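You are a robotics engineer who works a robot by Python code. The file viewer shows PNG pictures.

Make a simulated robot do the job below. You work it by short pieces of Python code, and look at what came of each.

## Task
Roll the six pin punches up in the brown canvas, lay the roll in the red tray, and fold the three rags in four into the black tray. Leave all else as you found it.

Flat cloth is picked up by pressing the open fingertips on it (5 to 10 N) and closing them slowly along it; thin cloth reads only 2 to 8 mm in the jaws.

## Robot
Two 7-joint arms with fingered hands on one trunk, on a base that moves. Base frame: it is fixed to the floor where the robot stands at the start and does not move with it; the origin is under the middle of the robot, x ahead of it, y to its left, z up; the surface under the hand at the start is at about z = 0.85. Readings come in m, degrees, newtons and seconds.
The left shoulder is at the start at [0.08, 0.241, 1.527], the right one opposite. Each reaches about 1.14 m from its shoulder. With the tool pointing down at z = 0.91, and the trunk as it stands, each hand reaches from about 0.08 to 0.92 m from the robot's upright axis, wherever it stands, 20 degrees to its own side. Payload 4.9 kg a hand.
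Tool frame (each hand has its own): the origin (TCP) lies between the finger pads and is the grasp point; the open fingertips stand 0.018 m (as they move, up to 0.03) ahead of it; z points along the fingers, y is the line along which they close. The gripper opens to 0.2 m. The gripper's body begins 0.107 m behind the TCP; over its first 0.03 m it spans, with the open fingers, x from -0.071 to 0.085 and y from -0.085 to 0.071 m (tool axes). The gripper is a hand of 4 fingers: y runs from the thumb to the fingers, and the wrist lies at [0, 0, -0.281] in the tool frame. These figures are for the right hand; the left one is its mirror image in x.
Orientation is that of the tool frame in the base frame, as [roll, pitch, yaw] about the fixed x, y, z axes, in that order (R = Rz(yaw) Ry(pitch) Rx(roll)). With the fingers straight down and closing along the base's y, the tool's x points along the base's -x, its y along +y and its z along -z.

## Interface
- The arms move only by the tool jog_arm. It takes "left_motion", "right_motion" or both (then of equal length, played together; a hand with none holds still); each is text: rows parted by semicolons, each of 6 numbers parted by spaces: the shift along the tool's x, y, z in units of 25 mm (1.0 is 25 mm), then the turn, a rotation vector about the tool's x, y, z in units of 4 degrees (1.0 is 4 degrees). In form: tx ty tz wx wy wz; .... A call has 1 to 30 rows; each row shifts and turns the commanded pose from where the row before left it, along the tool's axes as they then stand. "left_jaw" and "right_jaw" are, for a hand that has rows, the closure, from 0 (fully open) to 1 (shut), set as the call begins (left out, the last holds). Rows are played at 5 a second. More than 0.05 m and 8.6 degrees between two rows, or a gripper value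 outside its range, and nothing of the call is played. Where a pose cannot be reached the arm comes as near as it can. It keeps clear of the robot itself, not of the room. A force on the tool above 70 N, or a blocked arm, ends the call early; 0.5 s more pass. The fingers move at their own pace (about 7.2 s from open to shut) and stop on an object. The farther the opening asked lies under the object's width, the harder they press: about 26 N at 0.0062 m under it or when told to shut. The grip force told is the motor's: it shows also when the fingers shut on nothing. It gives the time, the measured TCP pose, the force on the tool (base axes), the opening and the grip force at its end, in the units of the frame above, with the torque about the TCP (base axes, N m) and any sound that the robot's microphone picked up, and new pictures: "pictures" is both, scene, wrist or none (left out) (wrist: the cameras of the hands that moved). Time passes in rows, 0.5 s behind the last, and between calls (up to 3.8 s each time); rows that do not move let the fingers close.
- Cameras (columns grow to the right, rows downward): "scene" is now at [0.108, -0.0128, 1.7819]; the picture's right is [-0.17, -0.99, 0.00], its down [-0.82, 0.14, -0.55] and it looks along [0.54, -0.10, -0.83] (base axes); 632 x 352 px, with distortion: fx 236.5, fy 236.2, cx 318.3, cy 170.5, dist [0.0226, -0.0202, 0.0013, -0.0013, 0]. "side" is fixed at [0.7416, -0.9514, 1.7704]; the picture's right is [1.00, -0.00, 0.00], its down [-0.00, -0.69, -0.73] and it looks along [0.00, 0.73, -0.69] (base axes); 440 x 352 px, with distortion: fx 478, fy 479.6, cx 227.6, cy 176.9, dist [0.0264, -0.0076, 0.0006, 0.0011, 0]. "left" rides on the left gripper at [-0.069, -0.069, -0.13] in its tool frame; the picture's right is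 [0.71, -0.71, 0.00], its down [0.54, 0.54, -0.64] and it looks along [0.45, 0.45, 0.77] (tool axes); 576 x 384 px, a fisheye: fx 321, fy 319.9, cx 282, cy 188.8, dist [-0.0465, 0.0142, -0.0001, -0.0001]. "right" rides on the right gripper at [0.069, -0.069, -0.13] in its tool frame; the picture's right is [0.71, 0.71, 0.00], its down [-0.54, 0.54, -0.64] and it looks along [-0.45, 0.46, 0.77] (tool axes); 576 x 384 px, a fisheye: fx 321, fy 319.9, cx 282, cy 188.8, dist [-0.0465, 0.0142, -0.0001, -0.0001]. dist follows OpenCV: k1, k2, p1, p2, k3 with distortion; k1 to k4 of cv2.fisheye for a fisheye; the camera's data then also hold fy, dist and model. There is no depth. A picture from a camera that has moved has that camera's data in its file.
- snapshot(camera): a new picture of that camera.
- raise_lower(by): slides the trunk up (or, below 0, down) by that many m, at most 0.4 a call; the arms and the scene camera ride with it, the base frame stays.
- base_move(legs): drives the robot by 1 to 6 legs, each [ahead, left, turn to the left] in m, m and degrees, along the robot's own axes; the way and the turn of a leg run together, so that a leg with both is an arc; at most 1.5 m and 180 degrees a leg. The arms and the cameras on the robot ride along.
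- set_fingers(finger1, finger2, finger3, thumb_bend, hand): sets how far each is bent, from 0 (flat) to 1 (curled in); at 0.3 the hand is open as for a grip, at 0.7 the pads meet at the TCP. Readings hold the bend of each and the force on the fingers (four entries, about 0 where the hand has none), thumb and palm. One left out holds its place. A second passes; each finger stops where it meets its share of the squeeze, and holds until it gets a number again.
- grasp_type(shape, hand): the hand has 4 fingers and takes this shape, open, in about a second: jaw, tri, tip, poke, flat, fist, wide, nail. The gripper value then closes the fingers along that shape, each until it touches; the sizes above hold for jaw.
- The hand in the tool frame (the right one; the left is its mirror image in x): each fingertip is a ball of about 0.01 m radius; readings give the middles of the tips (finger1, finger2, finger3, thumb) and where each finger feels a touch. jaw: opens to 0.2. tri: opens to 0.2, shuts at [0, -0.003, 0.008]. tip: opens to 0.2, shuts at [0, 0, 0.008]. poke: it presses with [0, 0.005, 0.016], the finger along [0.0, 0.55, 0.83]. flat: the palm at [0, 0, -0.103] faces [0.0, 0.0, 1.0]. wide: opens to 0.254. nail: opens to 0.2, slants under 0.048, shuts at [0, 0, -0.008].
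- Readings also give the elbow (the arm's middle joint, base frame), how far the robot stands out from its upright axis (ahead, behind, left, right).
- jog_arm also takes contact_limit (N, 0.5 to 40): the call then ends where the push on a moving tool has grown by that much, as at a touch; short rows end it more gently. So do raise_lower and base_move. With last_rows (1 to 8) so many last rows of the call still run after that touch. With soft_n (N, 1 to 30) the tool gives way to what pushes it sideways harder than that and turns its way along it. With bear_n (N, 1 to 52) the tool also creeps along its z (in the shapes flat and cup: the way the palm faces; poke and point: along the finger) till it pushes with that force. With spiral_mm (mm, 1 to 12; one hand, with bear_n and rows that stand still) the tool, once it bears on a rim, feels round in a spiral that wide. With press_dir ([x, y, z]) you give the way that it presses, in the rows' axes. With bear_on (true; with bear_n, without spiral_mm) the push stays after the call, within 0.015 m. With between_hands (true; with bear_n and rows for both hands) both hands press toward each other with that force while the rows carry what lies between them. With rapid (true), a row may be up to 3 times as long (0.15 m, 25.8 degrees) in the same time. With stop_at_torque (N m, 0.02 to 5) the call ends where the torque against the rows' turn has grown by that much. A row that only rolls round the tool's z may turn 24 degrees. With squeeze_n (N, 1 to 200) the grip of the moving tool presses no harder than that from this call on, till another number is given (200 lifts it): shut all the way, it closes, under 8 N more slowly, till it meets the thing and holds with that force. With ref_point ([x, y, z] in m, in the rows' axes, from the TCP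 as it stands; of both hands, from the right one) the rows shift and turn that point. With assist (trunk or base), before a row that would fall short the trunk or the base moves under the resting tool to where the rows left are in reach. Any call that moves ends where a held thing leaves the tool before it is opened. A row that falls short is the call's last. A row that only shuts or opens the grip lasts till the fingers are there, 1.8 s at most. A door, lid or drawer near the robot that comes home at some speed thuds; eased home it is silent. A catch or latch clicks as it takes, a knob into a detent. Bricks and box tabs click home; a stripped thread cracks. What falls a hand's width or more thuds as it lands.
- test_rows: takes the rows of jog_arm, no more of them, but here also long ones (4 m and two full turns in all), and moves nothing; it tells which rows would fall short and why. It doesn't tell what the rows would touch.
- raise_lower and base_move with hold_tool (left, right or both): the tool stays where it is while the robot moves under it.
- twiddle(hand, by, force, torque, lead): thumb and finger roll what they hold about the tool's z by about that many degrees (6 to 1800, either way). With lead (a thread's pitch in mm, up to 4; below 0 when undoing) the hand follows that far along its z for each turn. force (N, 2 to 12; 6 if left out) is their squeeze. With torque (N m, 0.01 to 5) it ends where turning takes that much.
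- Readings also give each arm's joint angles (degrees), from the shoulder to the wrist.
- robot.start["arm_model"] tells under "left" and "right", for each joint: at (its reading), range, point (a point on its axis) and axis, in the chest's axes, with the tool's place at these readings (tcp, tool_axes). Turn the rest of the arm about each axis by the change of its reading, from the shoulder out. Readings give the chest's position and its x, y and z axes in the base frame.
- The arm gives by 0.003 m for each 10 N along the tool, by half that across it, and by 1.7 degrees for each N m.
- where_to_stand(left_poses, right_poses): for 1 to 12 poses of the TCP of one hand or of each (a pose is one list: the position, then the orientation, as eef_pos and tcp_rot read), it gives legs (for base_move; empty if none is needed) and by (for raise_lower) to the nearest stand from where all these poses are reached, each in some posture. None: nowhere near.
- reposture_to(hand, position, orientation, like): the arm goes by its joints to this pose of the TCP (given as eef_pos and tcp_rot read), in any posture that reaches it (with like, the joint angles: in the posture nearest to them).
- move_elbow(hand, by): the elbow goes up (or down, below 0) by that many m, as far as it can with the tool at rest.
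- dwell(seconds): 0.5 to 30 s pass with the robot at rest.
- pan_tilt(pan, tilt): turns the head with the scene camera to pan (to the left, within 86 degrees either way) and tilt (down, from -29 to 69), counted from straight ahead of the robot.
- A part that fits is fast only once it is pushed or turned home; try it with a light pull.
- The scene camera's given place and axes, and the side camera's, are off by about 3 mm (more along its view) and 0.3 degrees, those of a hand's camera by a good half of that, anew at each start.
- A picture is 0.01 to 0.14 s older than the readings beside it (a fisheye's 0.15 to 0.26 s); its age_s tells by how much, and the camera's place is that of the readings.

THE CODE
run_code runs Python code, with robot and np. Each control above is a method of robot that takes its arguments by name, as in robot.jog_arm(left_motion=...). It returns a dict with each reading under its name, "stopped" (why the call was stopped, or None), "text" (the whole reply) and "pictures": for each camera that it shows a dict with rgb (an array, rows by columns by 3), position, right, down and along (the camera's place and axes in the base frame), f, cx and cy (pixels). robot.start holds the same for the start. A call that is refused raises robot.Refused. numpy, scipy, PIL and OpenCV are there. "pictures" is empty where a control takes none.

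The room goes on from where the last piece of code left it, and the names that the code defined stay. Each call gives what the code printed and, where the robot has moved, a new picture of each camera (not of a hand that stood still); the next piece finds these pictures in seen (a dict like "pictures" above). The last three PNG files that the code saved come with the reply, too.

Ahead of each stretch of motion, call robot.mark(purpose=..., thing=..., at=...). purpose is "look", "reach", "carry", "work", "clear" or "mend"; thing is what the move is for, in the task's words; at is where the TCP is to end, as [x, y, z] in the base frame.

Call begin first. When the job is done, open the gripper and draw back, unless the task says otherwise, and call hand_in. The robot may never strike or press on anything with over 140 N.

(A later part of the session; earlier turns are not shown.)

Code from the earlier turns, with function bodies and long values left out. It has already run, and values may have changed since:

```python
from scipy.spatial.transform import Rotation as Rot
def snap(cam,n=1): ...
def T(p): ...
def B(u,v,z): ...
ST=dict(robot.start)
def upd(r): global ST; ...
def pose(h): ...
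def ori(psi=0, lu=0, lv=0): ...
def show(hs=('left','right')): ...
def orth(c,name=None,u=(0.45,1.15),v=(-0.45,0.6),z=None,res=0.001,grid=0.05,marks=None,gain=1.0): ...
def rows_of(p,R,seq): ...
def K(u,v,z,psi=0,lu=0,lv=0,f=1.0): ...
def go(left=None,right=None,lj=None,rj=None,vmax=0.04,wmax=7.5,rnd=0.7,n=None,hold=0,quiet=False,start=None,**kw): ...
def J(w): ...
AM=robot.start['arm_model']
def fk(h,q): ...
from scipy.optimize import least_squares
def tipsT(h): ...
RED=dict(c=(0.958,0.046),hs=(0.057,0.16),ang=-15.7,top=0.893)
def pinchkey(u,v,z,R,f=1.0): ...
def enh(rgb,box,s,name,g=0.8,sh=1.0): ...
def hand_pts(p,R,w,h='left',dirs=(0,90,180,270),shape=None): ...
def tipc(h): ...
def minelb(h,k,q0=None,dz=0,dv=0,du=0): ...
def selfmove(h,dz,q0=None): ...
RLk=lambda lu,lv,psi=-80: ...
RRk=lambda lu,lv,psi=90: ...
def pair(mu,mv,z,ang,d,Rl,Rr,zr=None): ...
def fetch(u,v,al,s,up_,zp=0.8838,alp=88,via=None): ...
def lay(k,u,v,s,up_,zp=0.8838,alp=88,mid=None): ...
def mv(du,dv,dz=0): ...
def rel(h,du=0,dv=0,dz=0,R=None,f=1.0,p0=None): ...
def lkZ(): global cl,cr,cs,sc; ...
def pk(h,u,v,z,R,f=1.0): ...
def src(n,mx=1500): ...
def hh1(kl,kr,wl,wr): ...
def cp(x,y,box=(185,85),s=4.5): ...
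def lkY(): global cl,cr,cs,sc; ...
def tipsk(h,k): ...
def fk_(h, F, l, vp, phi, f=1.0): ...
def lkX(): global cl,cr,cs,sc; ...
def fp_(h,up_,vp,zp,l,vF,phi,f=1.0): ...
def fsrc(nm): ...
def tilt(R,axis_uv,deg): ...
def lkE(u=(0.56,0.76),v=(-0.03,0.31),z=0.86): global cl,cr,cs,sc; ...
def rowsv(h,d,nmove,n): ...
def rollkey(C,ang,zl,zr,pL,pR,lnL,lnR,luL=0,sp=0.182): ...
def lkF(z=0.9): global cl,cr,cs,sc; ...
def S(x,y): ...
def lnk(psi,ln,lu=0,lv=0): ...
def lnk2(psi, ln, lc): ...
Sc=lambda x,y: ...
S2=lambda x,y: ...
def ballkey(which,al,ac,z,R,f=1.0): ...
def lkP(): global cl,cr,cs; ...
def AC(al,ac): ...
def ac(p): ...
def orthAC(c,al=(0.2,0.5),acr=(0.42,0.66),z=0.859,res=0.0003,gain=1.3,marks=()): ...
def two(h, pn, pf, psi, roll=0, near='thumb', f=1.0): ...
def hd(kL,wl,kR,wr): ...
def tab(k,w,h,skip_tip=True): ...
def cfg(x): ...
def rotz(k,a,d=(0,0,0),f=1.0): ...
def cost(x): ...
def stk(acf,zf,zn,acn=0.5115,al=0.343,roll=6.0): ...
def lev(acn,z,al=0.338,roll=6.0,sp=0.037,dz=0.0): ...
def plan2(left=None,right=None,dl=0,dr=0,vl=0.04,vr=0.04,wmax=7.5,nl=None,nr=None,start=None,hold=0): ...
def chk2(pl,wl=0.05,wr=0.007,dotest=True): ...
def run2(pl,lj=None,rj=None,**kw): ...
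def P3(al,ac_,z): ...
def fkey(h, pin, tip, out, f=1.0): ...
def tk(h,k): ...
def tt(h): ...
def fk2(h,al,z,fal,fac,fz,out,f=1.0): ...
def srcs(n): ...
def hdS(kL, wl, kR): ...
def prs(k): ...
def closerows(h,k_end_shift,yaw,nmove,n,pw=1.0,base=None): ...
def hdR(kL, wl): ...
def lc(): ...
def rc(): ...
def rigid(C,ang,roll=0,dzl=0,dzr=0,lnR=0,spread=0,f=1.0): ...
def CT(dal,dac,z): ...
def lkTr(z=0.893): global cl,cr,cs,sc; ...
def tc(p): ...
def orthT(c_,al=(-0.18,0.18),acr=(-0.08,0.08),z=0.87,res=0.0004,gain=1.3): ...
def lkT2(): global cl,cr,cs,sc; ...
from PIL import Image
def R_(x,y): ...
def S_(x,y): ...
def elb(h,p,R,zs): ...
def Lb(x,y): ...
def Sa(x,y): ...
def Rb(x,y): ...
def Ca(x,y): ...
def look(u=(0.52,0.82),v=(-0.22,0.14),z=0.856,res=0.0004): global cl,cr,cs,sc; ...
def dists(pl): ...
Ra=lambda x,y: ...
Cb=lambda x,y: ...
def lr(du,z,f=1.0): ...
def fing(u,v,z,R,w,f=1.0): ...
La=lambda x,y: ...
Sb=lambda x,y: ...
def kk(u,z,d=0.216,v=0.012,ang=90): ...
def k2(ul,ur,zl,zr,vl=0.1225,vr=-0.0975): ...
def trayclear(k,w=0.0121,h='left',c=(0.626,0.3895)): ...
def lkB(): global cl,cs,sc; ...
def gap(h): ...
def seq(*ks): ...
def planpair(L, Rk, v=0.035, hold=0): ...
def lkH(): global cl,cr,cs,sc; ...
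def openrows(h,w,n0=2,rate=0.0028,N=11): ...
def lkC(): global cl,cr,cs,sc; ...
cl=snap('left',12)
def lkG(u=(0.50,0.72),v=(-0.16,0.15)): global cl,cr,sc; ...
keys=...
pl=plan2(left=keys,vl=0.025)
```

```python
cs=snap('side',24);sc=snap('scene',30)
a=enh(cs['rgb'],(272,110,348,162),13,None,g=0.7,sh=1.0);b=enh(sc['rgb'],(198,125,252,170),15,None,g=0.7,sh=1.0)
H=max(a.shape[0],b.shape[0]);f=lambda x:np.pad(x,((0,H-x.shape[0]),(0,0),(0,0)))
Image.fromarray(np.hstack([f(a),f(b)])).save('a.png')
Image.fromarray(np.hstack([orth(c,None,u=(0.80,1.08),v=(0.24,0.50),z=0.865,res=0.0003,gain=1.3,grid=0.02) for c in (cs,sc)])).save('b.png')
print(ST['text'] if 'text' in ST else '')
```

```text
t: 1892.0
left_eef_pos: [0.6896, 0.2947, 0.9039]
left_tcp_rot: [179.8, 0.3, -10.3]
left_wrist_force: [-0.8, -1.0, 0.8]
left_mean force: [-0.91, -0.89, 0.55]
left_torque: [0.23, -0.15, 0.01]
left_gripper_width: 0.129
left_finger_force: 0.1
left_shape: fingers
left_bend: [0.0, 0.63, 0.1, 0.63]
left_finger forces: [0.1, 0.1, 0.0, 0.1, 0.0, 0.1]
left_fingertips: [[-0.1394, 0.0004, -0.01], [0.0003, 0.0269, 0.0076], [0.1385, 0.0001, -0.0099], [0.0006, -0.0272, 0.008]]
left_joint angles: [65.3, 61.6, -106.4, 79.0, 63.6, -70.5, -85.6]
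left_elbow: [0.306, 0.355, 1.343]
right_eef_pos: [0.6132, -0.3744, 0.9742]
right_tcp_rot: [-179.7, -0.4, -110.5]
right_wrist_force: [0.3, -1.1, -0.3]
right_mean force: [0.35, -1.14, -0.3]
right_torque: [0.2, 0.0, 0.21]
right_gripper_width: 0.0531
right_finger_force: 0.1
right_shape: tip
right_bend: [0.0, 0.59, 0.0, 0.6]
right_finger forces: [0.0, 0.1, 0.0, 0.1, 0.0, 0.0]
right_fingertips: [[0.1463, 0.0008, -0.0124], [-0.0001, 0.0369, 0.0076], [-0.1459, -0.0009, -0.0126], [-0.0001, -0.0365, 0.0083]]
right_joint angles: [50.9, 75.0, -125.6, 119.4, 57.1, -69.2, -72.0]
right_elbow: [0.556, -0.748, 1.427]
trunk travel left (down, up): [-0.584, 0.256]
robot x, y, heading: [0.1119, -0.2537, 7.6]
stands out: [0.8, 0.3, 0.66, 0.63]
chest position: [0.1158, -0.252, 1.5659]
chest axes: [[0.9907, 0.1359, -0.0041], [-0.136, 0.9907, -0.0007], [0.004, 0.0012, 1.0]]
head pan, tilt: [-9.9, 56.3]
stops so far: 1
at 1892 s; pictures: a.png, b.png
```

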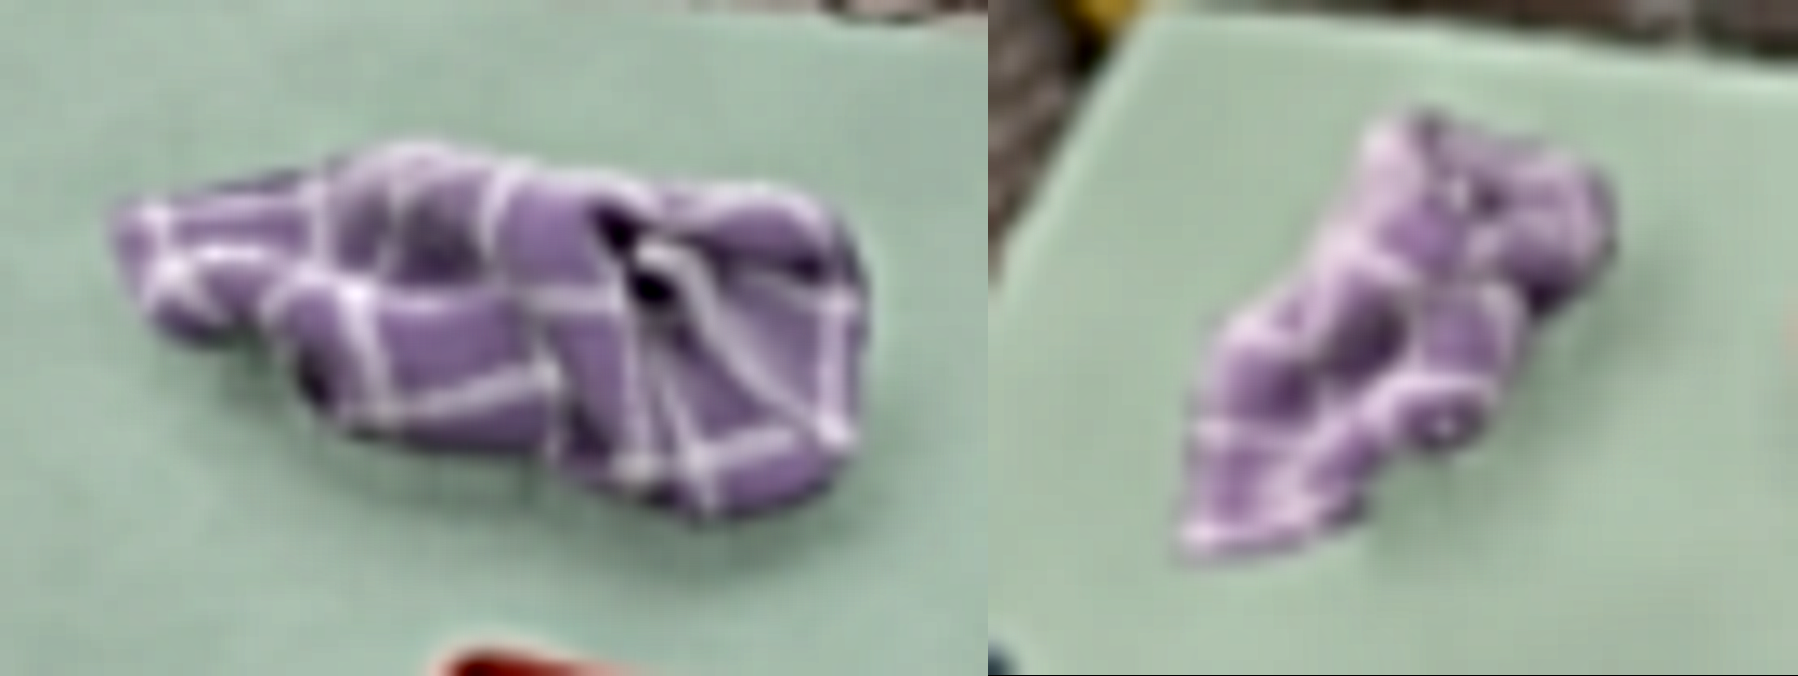

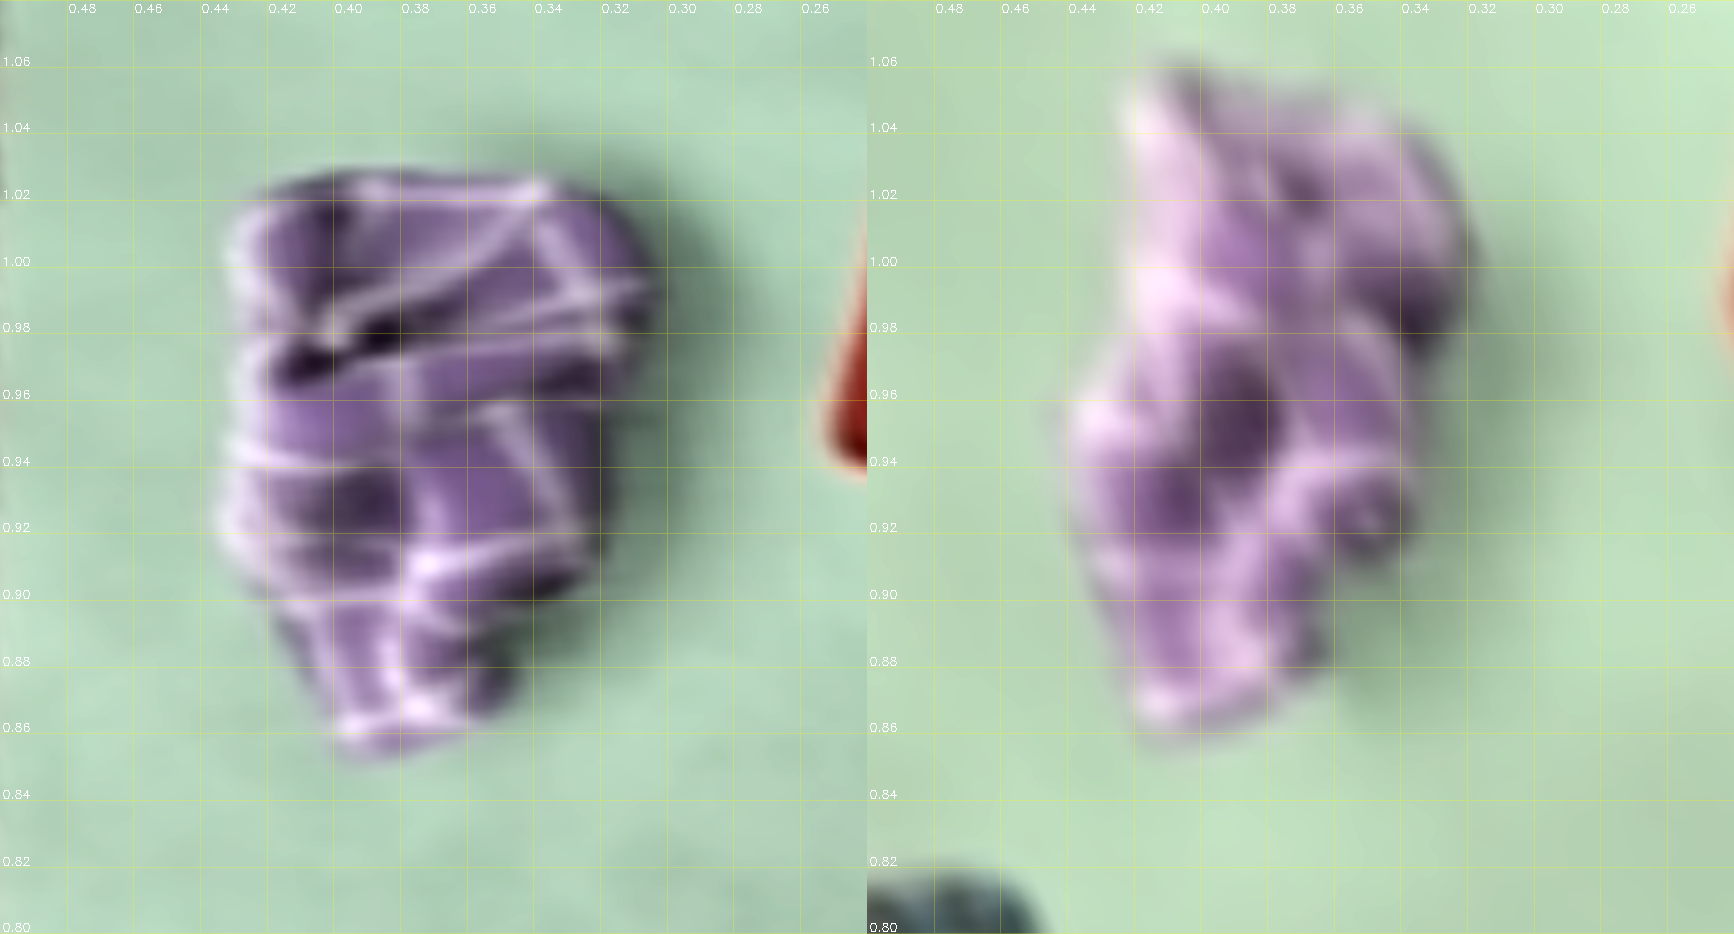

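```python
print(RED)
for psi in (200,190):
    k=pinchkey(0.89,0.40,0.8597,ori(psi))
    rows=rows_of(*pose('left'),[K(0.626,0.413,0.98,270)[:2],k[:2]])
    print(robot.test_rows(left_motion='; '.join(rows))['text'][:900])
    print(robot.where_to_stand(left_poses=[list(k[0])+list(k[1].as_euler('xyz',degrees=True))])['text'][:500])
```

```text
{'c': (0.959, 0.048), 'hs': (0.057, 0.16), 'ang': -15.3, 'top': 0.893}
left hand would fall short: row 2 (row 2: the arm is stretched; short by 0.067 m and 17.0 degrees; the last pose is in reach with the trunk moved by -0.2 m; with assist the robot looks for a place from which the rows are in reach)
left fingertips at the last pose, as now bent (base frame): [[0.923, 0.373, 0.879], [0.92, 0.23, 0.861], [0.97, 0.098, 0.878], [0.974, 0.24, 0.861]]
legs: [[0.225, 0.075, 0.0]]
by: -0.1
left hand would fall short: row 2 (row 2: joint 7 at its end (1 is at the shoulder); short by 0.067 m and 18.0 degrees; the last pose is in reach with the trunk moved by -0.2 m; with assist the robot looks for a place from which the rows are in reach)
left fingertips at the last pose, as now bent (base frame): [[0.947, 0.375, 0.879], [0.92, 0.235, 0.861], [0.946, 0.096, 0.878], [0.974, 0.235, 0.861]]
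legs: [[0.225, 0.075, 0.0]]
by: -0.1
at 1892 s; pictures: scene, side
```

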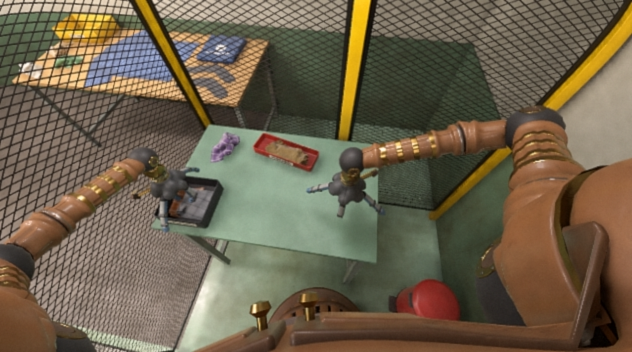

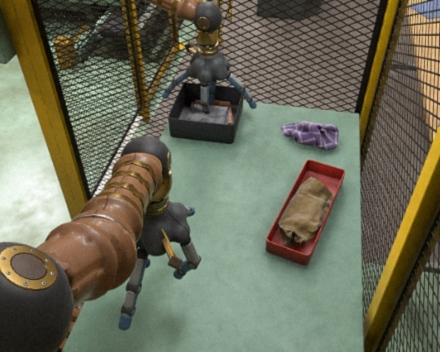

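```python
print(AM['left']['range'])
def ikS(h,k,dz=0,du=0,dv=0,dyaw=0,q0=None,w=0.003):
    sv=(ST['chest position'],ST['chest axes'])
    c0=np.array(sv[0])+B(du,dv,dz);C=Rot.from_euler('z',dyaw,degrees=True).apply(np.array(sv[1]))
    ST['chest position'],ST['chest axes']=c0,C
    try:
        q0=np.array(ST[h+'_joint angles'],float) if q0 is None else np.array(q0,float)
        lo=np.array(AM[h]['range'])[:,0];hi=np.array(AM[h]['range'])[:,1]
        def f(x):
            a,Q,pts=fk(h,x);return np.r_[(a-k[0])*100,(k[1].inv()*Q).as_rotvec()*20,(x-q0)*w]
        s=least_squares(f,np.clip(q0,lo+.1,hi-.1),bounds=(lo,hi));a,Q,pts=fk(h,s.x)
        return np.round(s.x),round(np.linalg.norm(a-k[0])*1000,1),round(np.degrees((k[1].inv()*Q).magnitude()),1),T(pts[3])
    finally: ST['chest position'],ST['chest axes']=sv
for dz in(-0.15,-0.2,-0.25,-0.3):
    for psi in(200,215):
        print(dz,psi,*ikS('left',pinchkey(0.89,0.40,0.8597,ori(psi)),dz))
for du,dv,dz in((0.06,0,-0.1),(0.06,0.05,-0.1),(0.06,0.1,0),(0.1,0,0)):
    print(du,dv,dz,*ikS('left',pinchkey(0.89,0.40,0.8597,ori(200)),dz,du,dv))
```

```text
[[-107.0, 107.0], [-66.0, 124.0], [-147.0, 147.0], [2.0, 147.0], [-164.0, 164.0], [-115.0, 115.0], [-172.0, 172.0]]
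-0.15 200 [  21.   73.  -99.   25.   89.  -70. -172.] 4.2 1.8 [0.5081 0.265  1.2815]
-0.15 215 [  15.   72.  -87.   12.   83.  -72. -165.] 1.8 0.7 [0.5318 0.2222 1.2768]
-0.2 200 [  23.   75.  -91.   28.   83.  -76. -172.] 0.1 0.1 [0.5067 0.2762 1.2495]
-0.2 215 [  23.   75.  -89.   28.   82.  -77. -157.] 0.1 0.0 [0.5066 0.2757 1.2481]
-0.25 200 [  27.   78.  -90.   36.   83.  -80. -168.] 0.1 0.0 [0.4933 0.3028 1.2223]
-0.25 215 [  27.   78.  -90.   36.   82.  -80. -153.] 0.1 0.0 [0.4932 0.3028 1.2219]
-0.3 200 [  29.   81.  -89.   41.   83.  -84. -166.] 0.0 0.0 [0.4859 0.3185 1.197 ]
-0.3 215 [  29.   81.  -89.   41.   83.  -84. -151.] 0.0 0.0 [0.4859 0.3184 1.1965]
0.06 0 -0.1 [  32.   68.  -95.   40.   79.  -70. -167.] 0.1 0.0 [0.5113 0.3139 1.2947]
0.06 0.05 -0.1 [  33.   68.  -97.   50.   77.  -71. -158.] 0.0 0.0 [0.5021 0.3723 1.2934]
0.06 0.1 0 [  25.   61.  -97.   37.   76.  -63. -160.] 0.1 0.0 [0.5261 0.358  1.3435]
0.1 0 0 [  30.   61.  -96.   33.   78.  -63. -171.] 0.1 0.0 [0.5416 0.2887 1.3447]
at 1892 s; pictures: none, as the robot has not moved
```

```python
print(*ikS('right',pose('right'),-0.25))
p,R=pose('left');t=T(p)
robot.mark(purpose='clear',thing='grey rag',at=list(B(0.63,0.41,0.985)))
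r=go(left=[(B(t[0],t[1]-0.001,0.94),R,0.7),(B(0.63,0.41,0.985),R,1)],vmax=0.025)
lkB()
```

```text
[  54.   92. -101.  134.   84.  -81.  -71.] 0.0 0.0 [ 0.6876 -0.6647  1.3271]
t 1893.6 stopped None
left uvz [0.6294 0.41   0.9861] psi,lu,lv [-90.    0.2   0.2] F [0.6, -1.3, 0.2] w 0.129 grip 0.1 ff [0.0, 0.0, 0.1, 0.0, 0.0, 0.0] 
    elbow [0.2264 0.4264 1.381 ] q [67.3, 66.7, -103.6, 87.8, 66.6, -76.7, -82.0]
    err left [-0.0006 -0.      0.0011] 0.1 rows 6
    ["left joints allow a turn about the tool's z of: [90.0, -290.0]", 'stops so far: 1']
at 1894 s; pictures: scene, left, side, a.png, b.png, c.png
```

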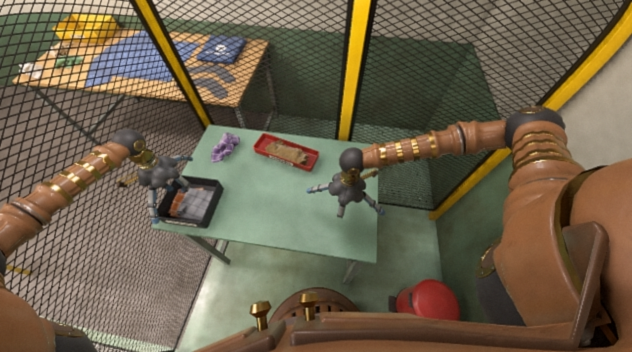

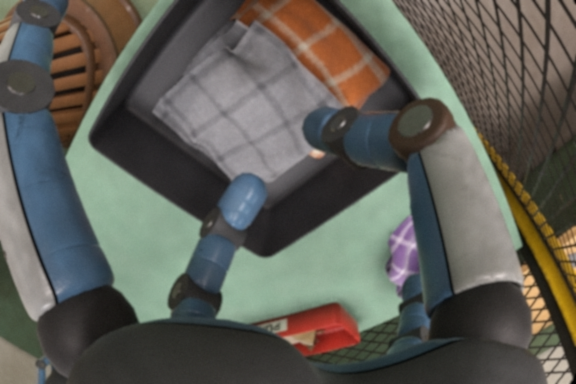

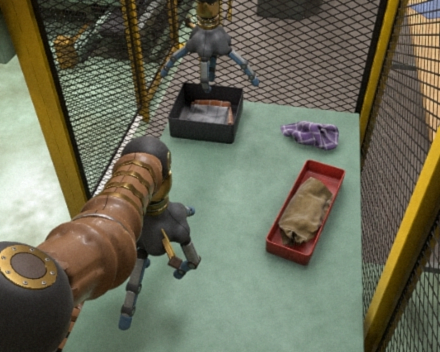

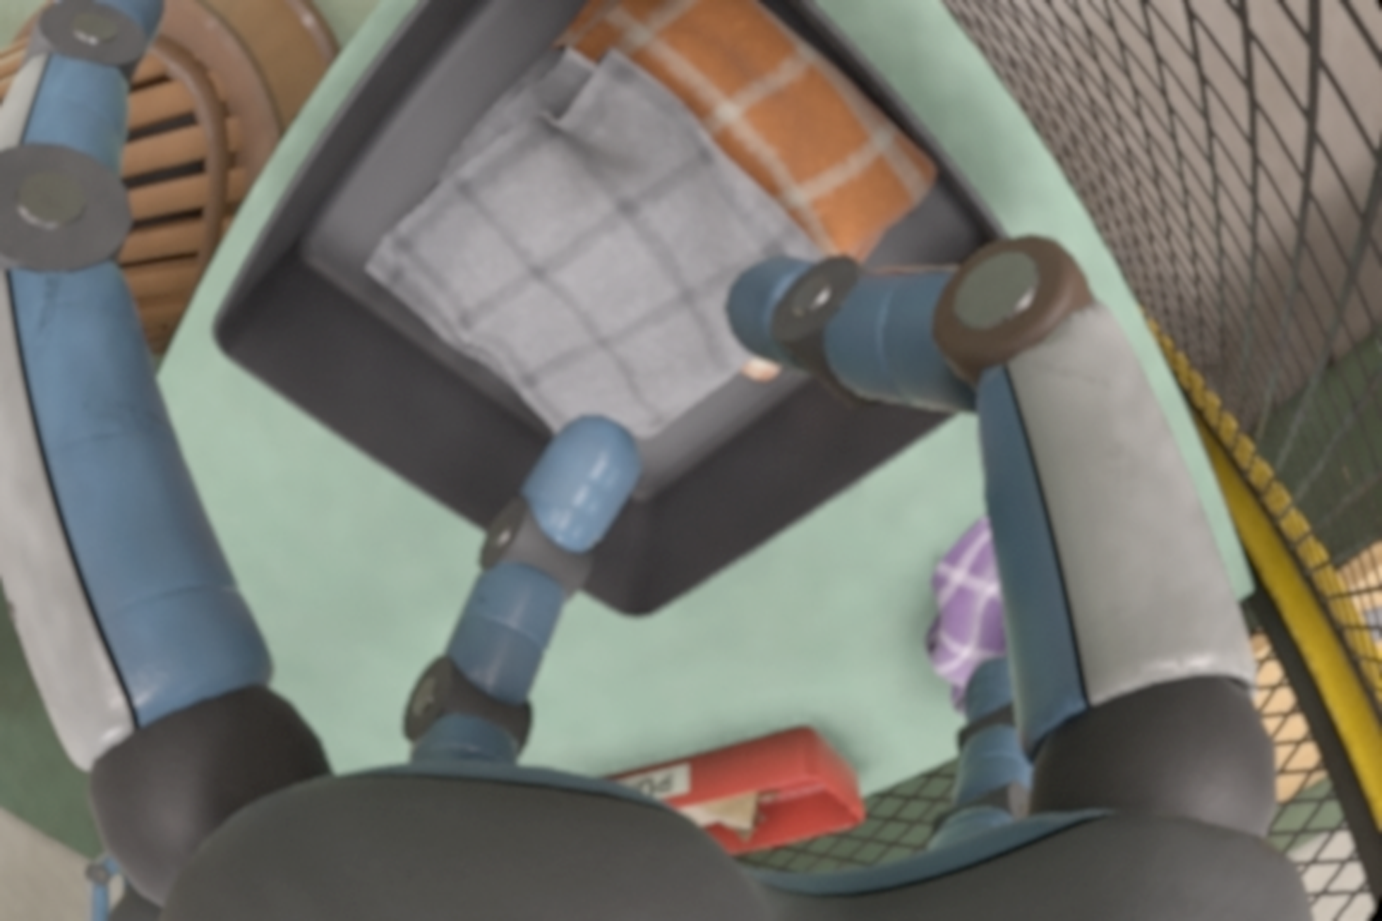

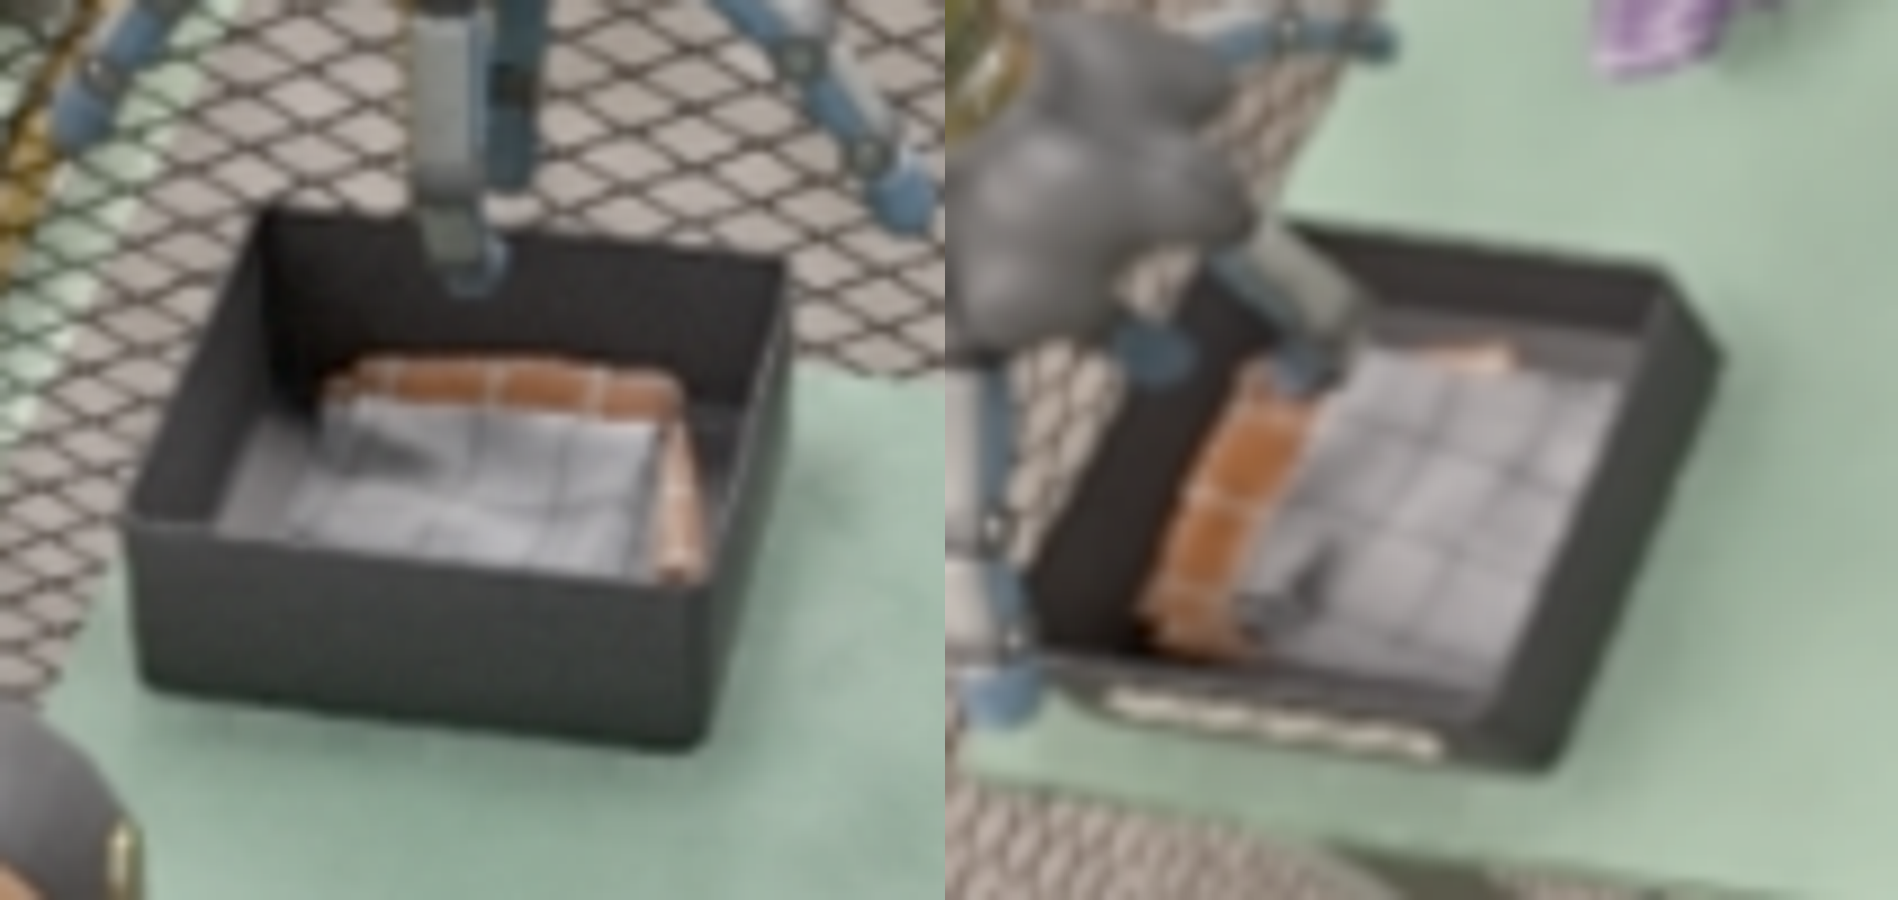

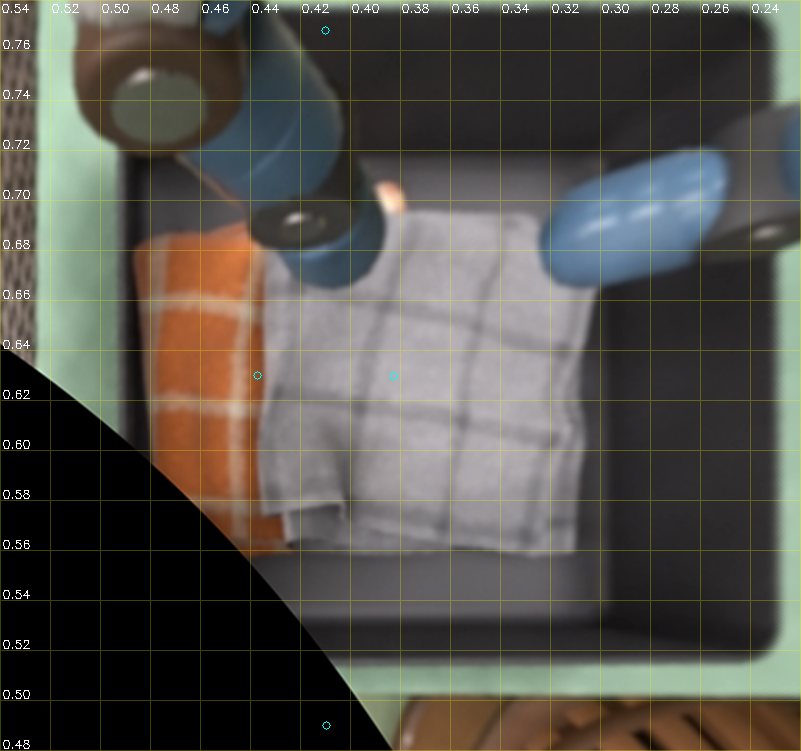

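```python
keys=[K(0.78,0.385,1.09,240),K(0.885,0.392,1.19,207)]
pl=plan2(left=keys,vl=0.04)
chk2(pl,0.04,0.053)
```

```text
hand-hand [438, 434, 433, 435, 440, 451, 466, 484, 501, 517, 524]
left black,red,table,lf,bf [ 68.1 269.7 135.4  56.6 170.5] [ 0  4  0  8 10]
   elbow v 0.331 0.426 q [  31.   83.  -90.   46.   85.  -85. -156.]
every row is in reach
at 1894 s; pictures: scene, side
```

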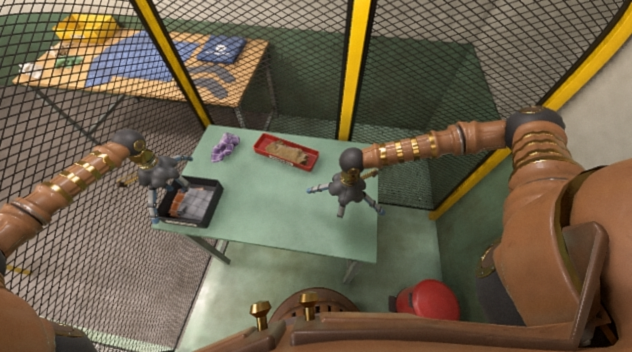

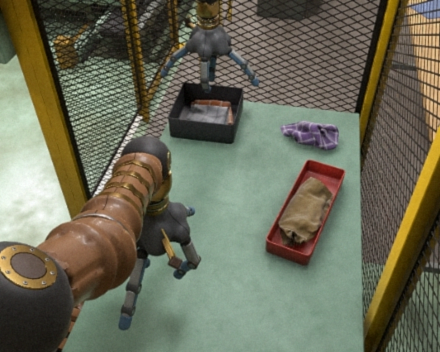

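```python
robot.mark(purpose='reach',thing='purple rag',at=list(B(0.885,0.395,0.868)))
r=run2(pl,lj=J(0.04))
print(ST['left_shape'],ST['left_fingertips'])
if not r.get('stopped') and T(ST['left_elbow'])[1]<0.45:
    r=upd(robot.raise_lower(by=-0.24,hold_tool='right'));show()
    print(ST['trunk travel left (down, up)'],ST['chest position'])
def lkP(u=(0.80,1.06),v=(0.27,0.49),z=0.857,h='left'):
    global cl,cs,sc
    cl=snap(h,10);cs=snap('side',12);sc=snap('scene',20)
    enh(cl['rgb'],(0,0,576,384),3.0,'a.png',g=0.8,sh=0.8)
    Image.fromarray(np.hstack([orth(c,None,u=u,v=v,z=z,res=0.00035,gain=1.2,grid=0.02,marks=tipsT(h)) for c in (cl,cs,sc)])).save('b.png')
lkP()
```

```text
t 1897.0 stopped None
left uvz [0.8843 0.392  1.1888] psi,lu,lv [-152.7   -0.1   -0. ] F [-0.2, -2.3, 0.1] w 0.0396 grip 0.0 ff [0.1, 0.0, 0.0, 0.0, 0.1, 0.0] 
    elbow [0.4664 0.3419 1.509 ] q [32.8, 82.4, -89.0, 49.8, 83.4, -85.6, -153.6]
    err left [-0.0007  0.     -0.0012] 0.32 rows 11
    ['stops so far: 1']
tip [[-0.1459, -0.0006, -0.0134], [-0.0004, 0.0297, 0.008], [0.1456, 0.0004, -0.0122], [0.001, -0.0296, 0.0076]]
t 1901.3 stopped None
left uvz [0.885  0.3914 0.9499] psi,lu,lv [-152.7   -0.    -0.1] F [-0.2, -0.8, -0.3] w 0.0396 grip 0.1 ff [0.1, 0.0, 0.0, 0.1, 0.0, 0.1] 
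    elbow [0.4687 0.3403 1.273 ] q [32.5, 83.3, -90.6, 49.3, 85.1, -84.9, -153.8]
right uvz [ 0.6702 -0.2589  0.9748] psi,lu,lv [169.8  -0.2   0.4] F [1.4, 0.6, -0.3] w 0.0531 grip 0.0 ff [0.0, 0.0, 0.1, 0.0, 0.1, 0.0] 
    elbow [ 0.6891 -0.6655  1.337 ] q [54.3, 92.5, -102.1, 135.3, 82.6, -80.1, -70.3]
[-0.344, 0.496] [0.1165, -0.253, 1.3259]
at 1901 s; pictures: scene, left, side, a.png, b.png
```

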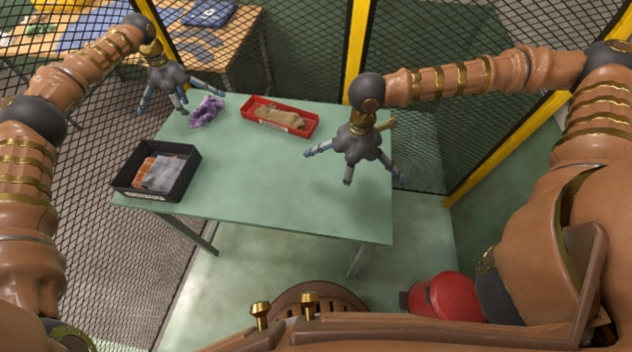

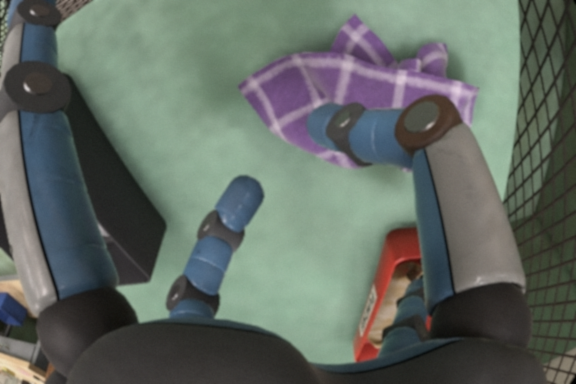

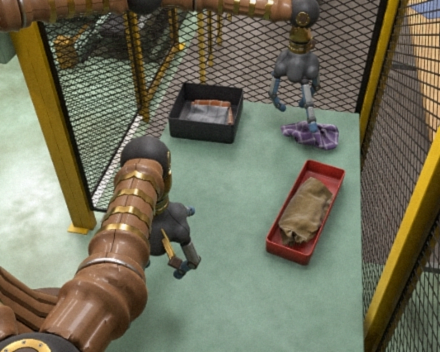

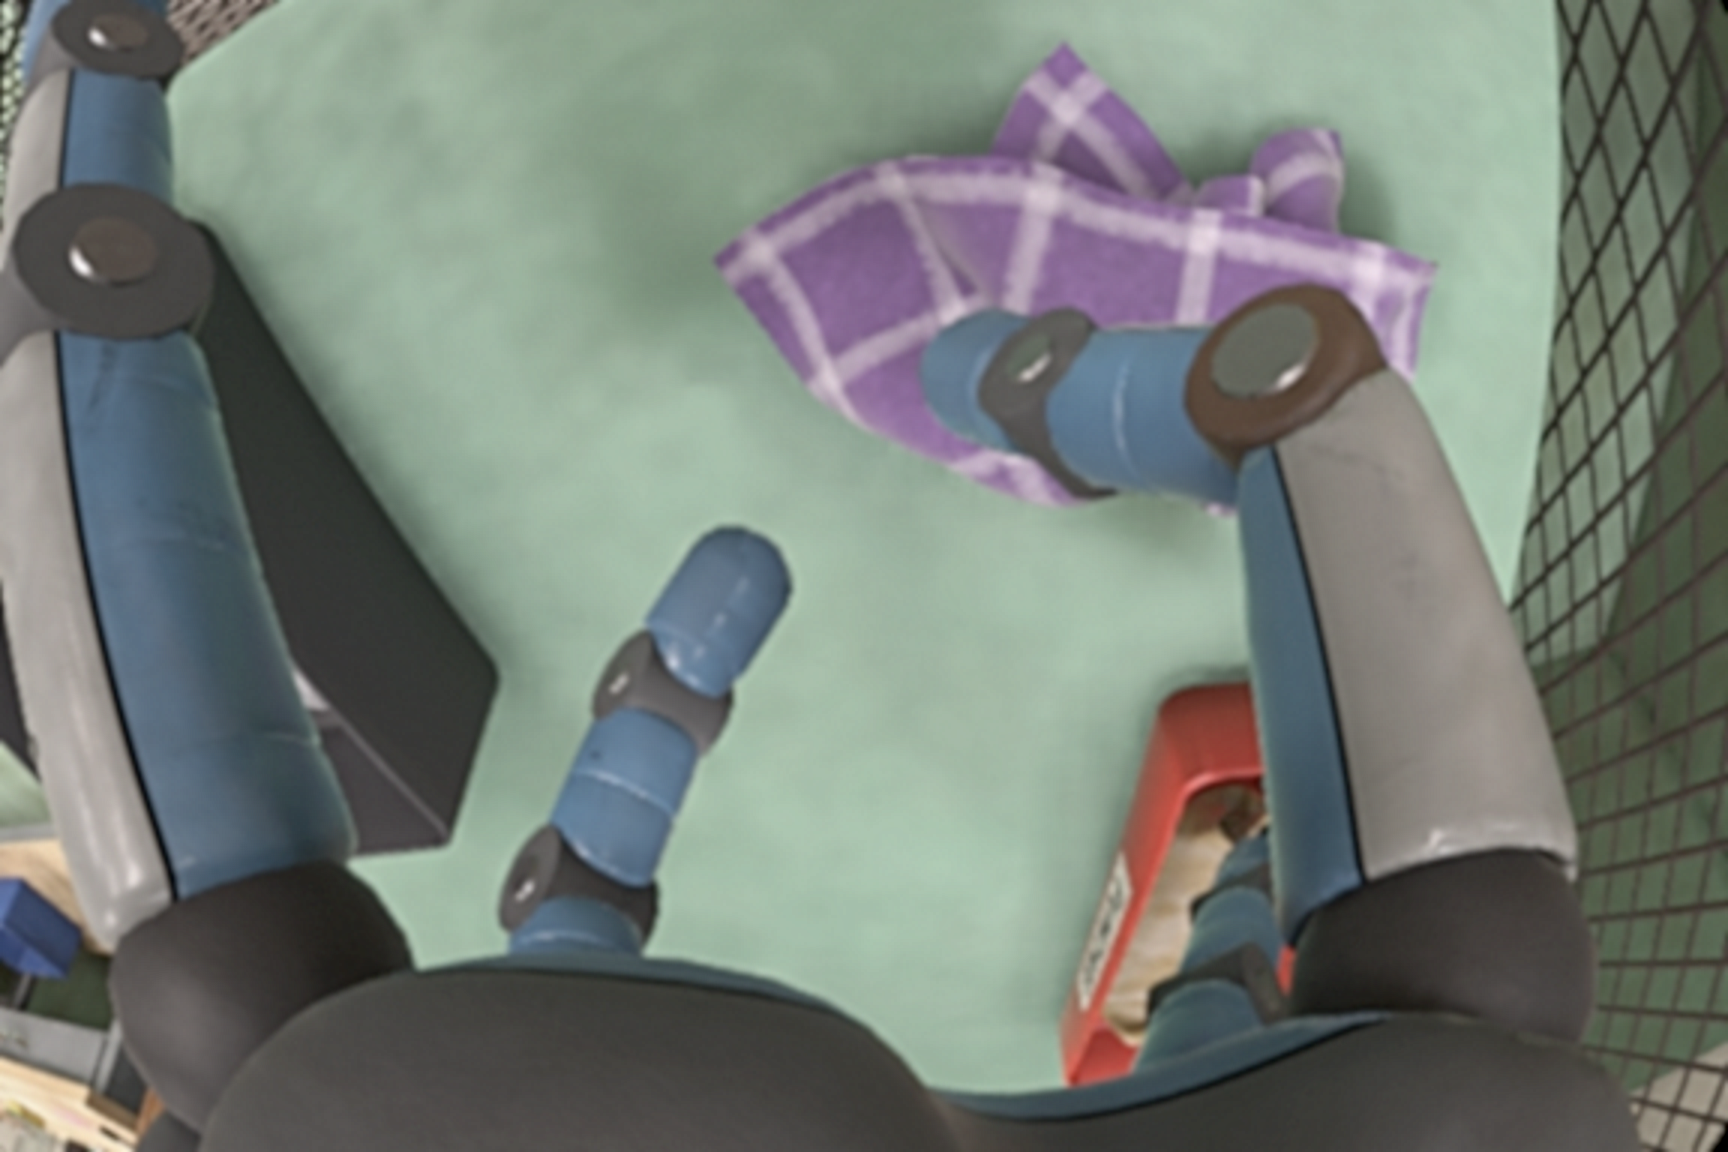

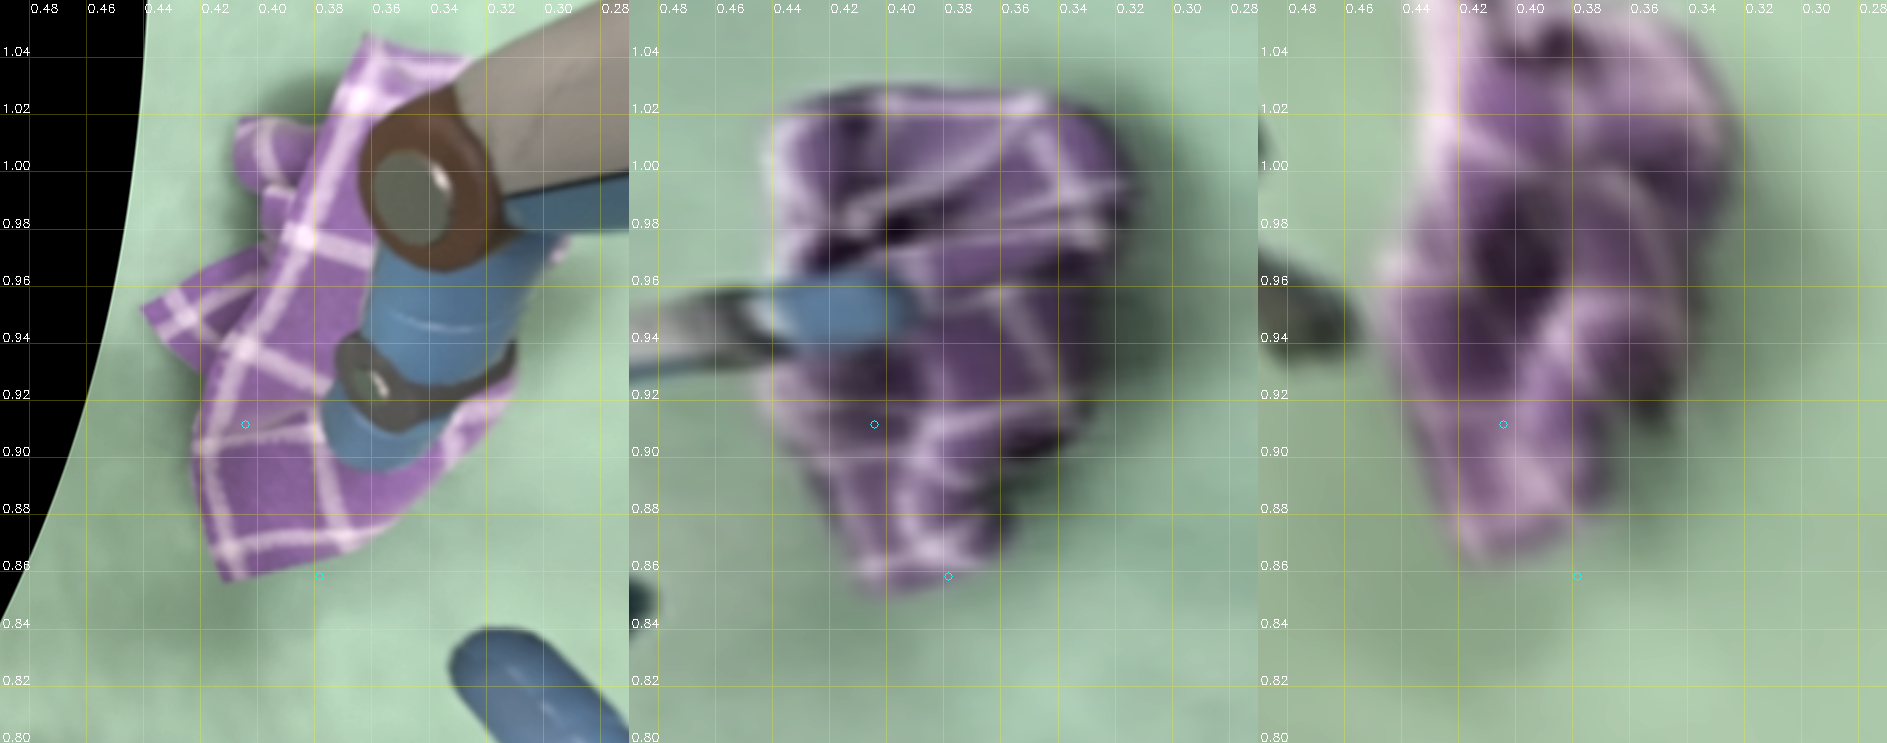

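```python
cl=snap('left',16);cs=snap('side',24);sc=snap('scene',40)
enh(cl['rgb'],(220,0,500,190),6.5,'a.png',g=0.7,sh=0.8)
a=enh(cs['rgb'],(272,110,348,162),13,None,g=0.6,sh=1.0);b=enh(sc['rgb'],(180,90,235,135),15,None,g=0.6,sh=1.0)
H=max(a.shape[0],b.shape[0]);f=lambda x:np.pad(x,((0,H-x.shape[0]),(0,0),(0,0)))
Image.fromarray(np.hstack([f(a),f(b)])).save('b.png')
```

```text
at 1901 s; pictures: a.png, b.png
```

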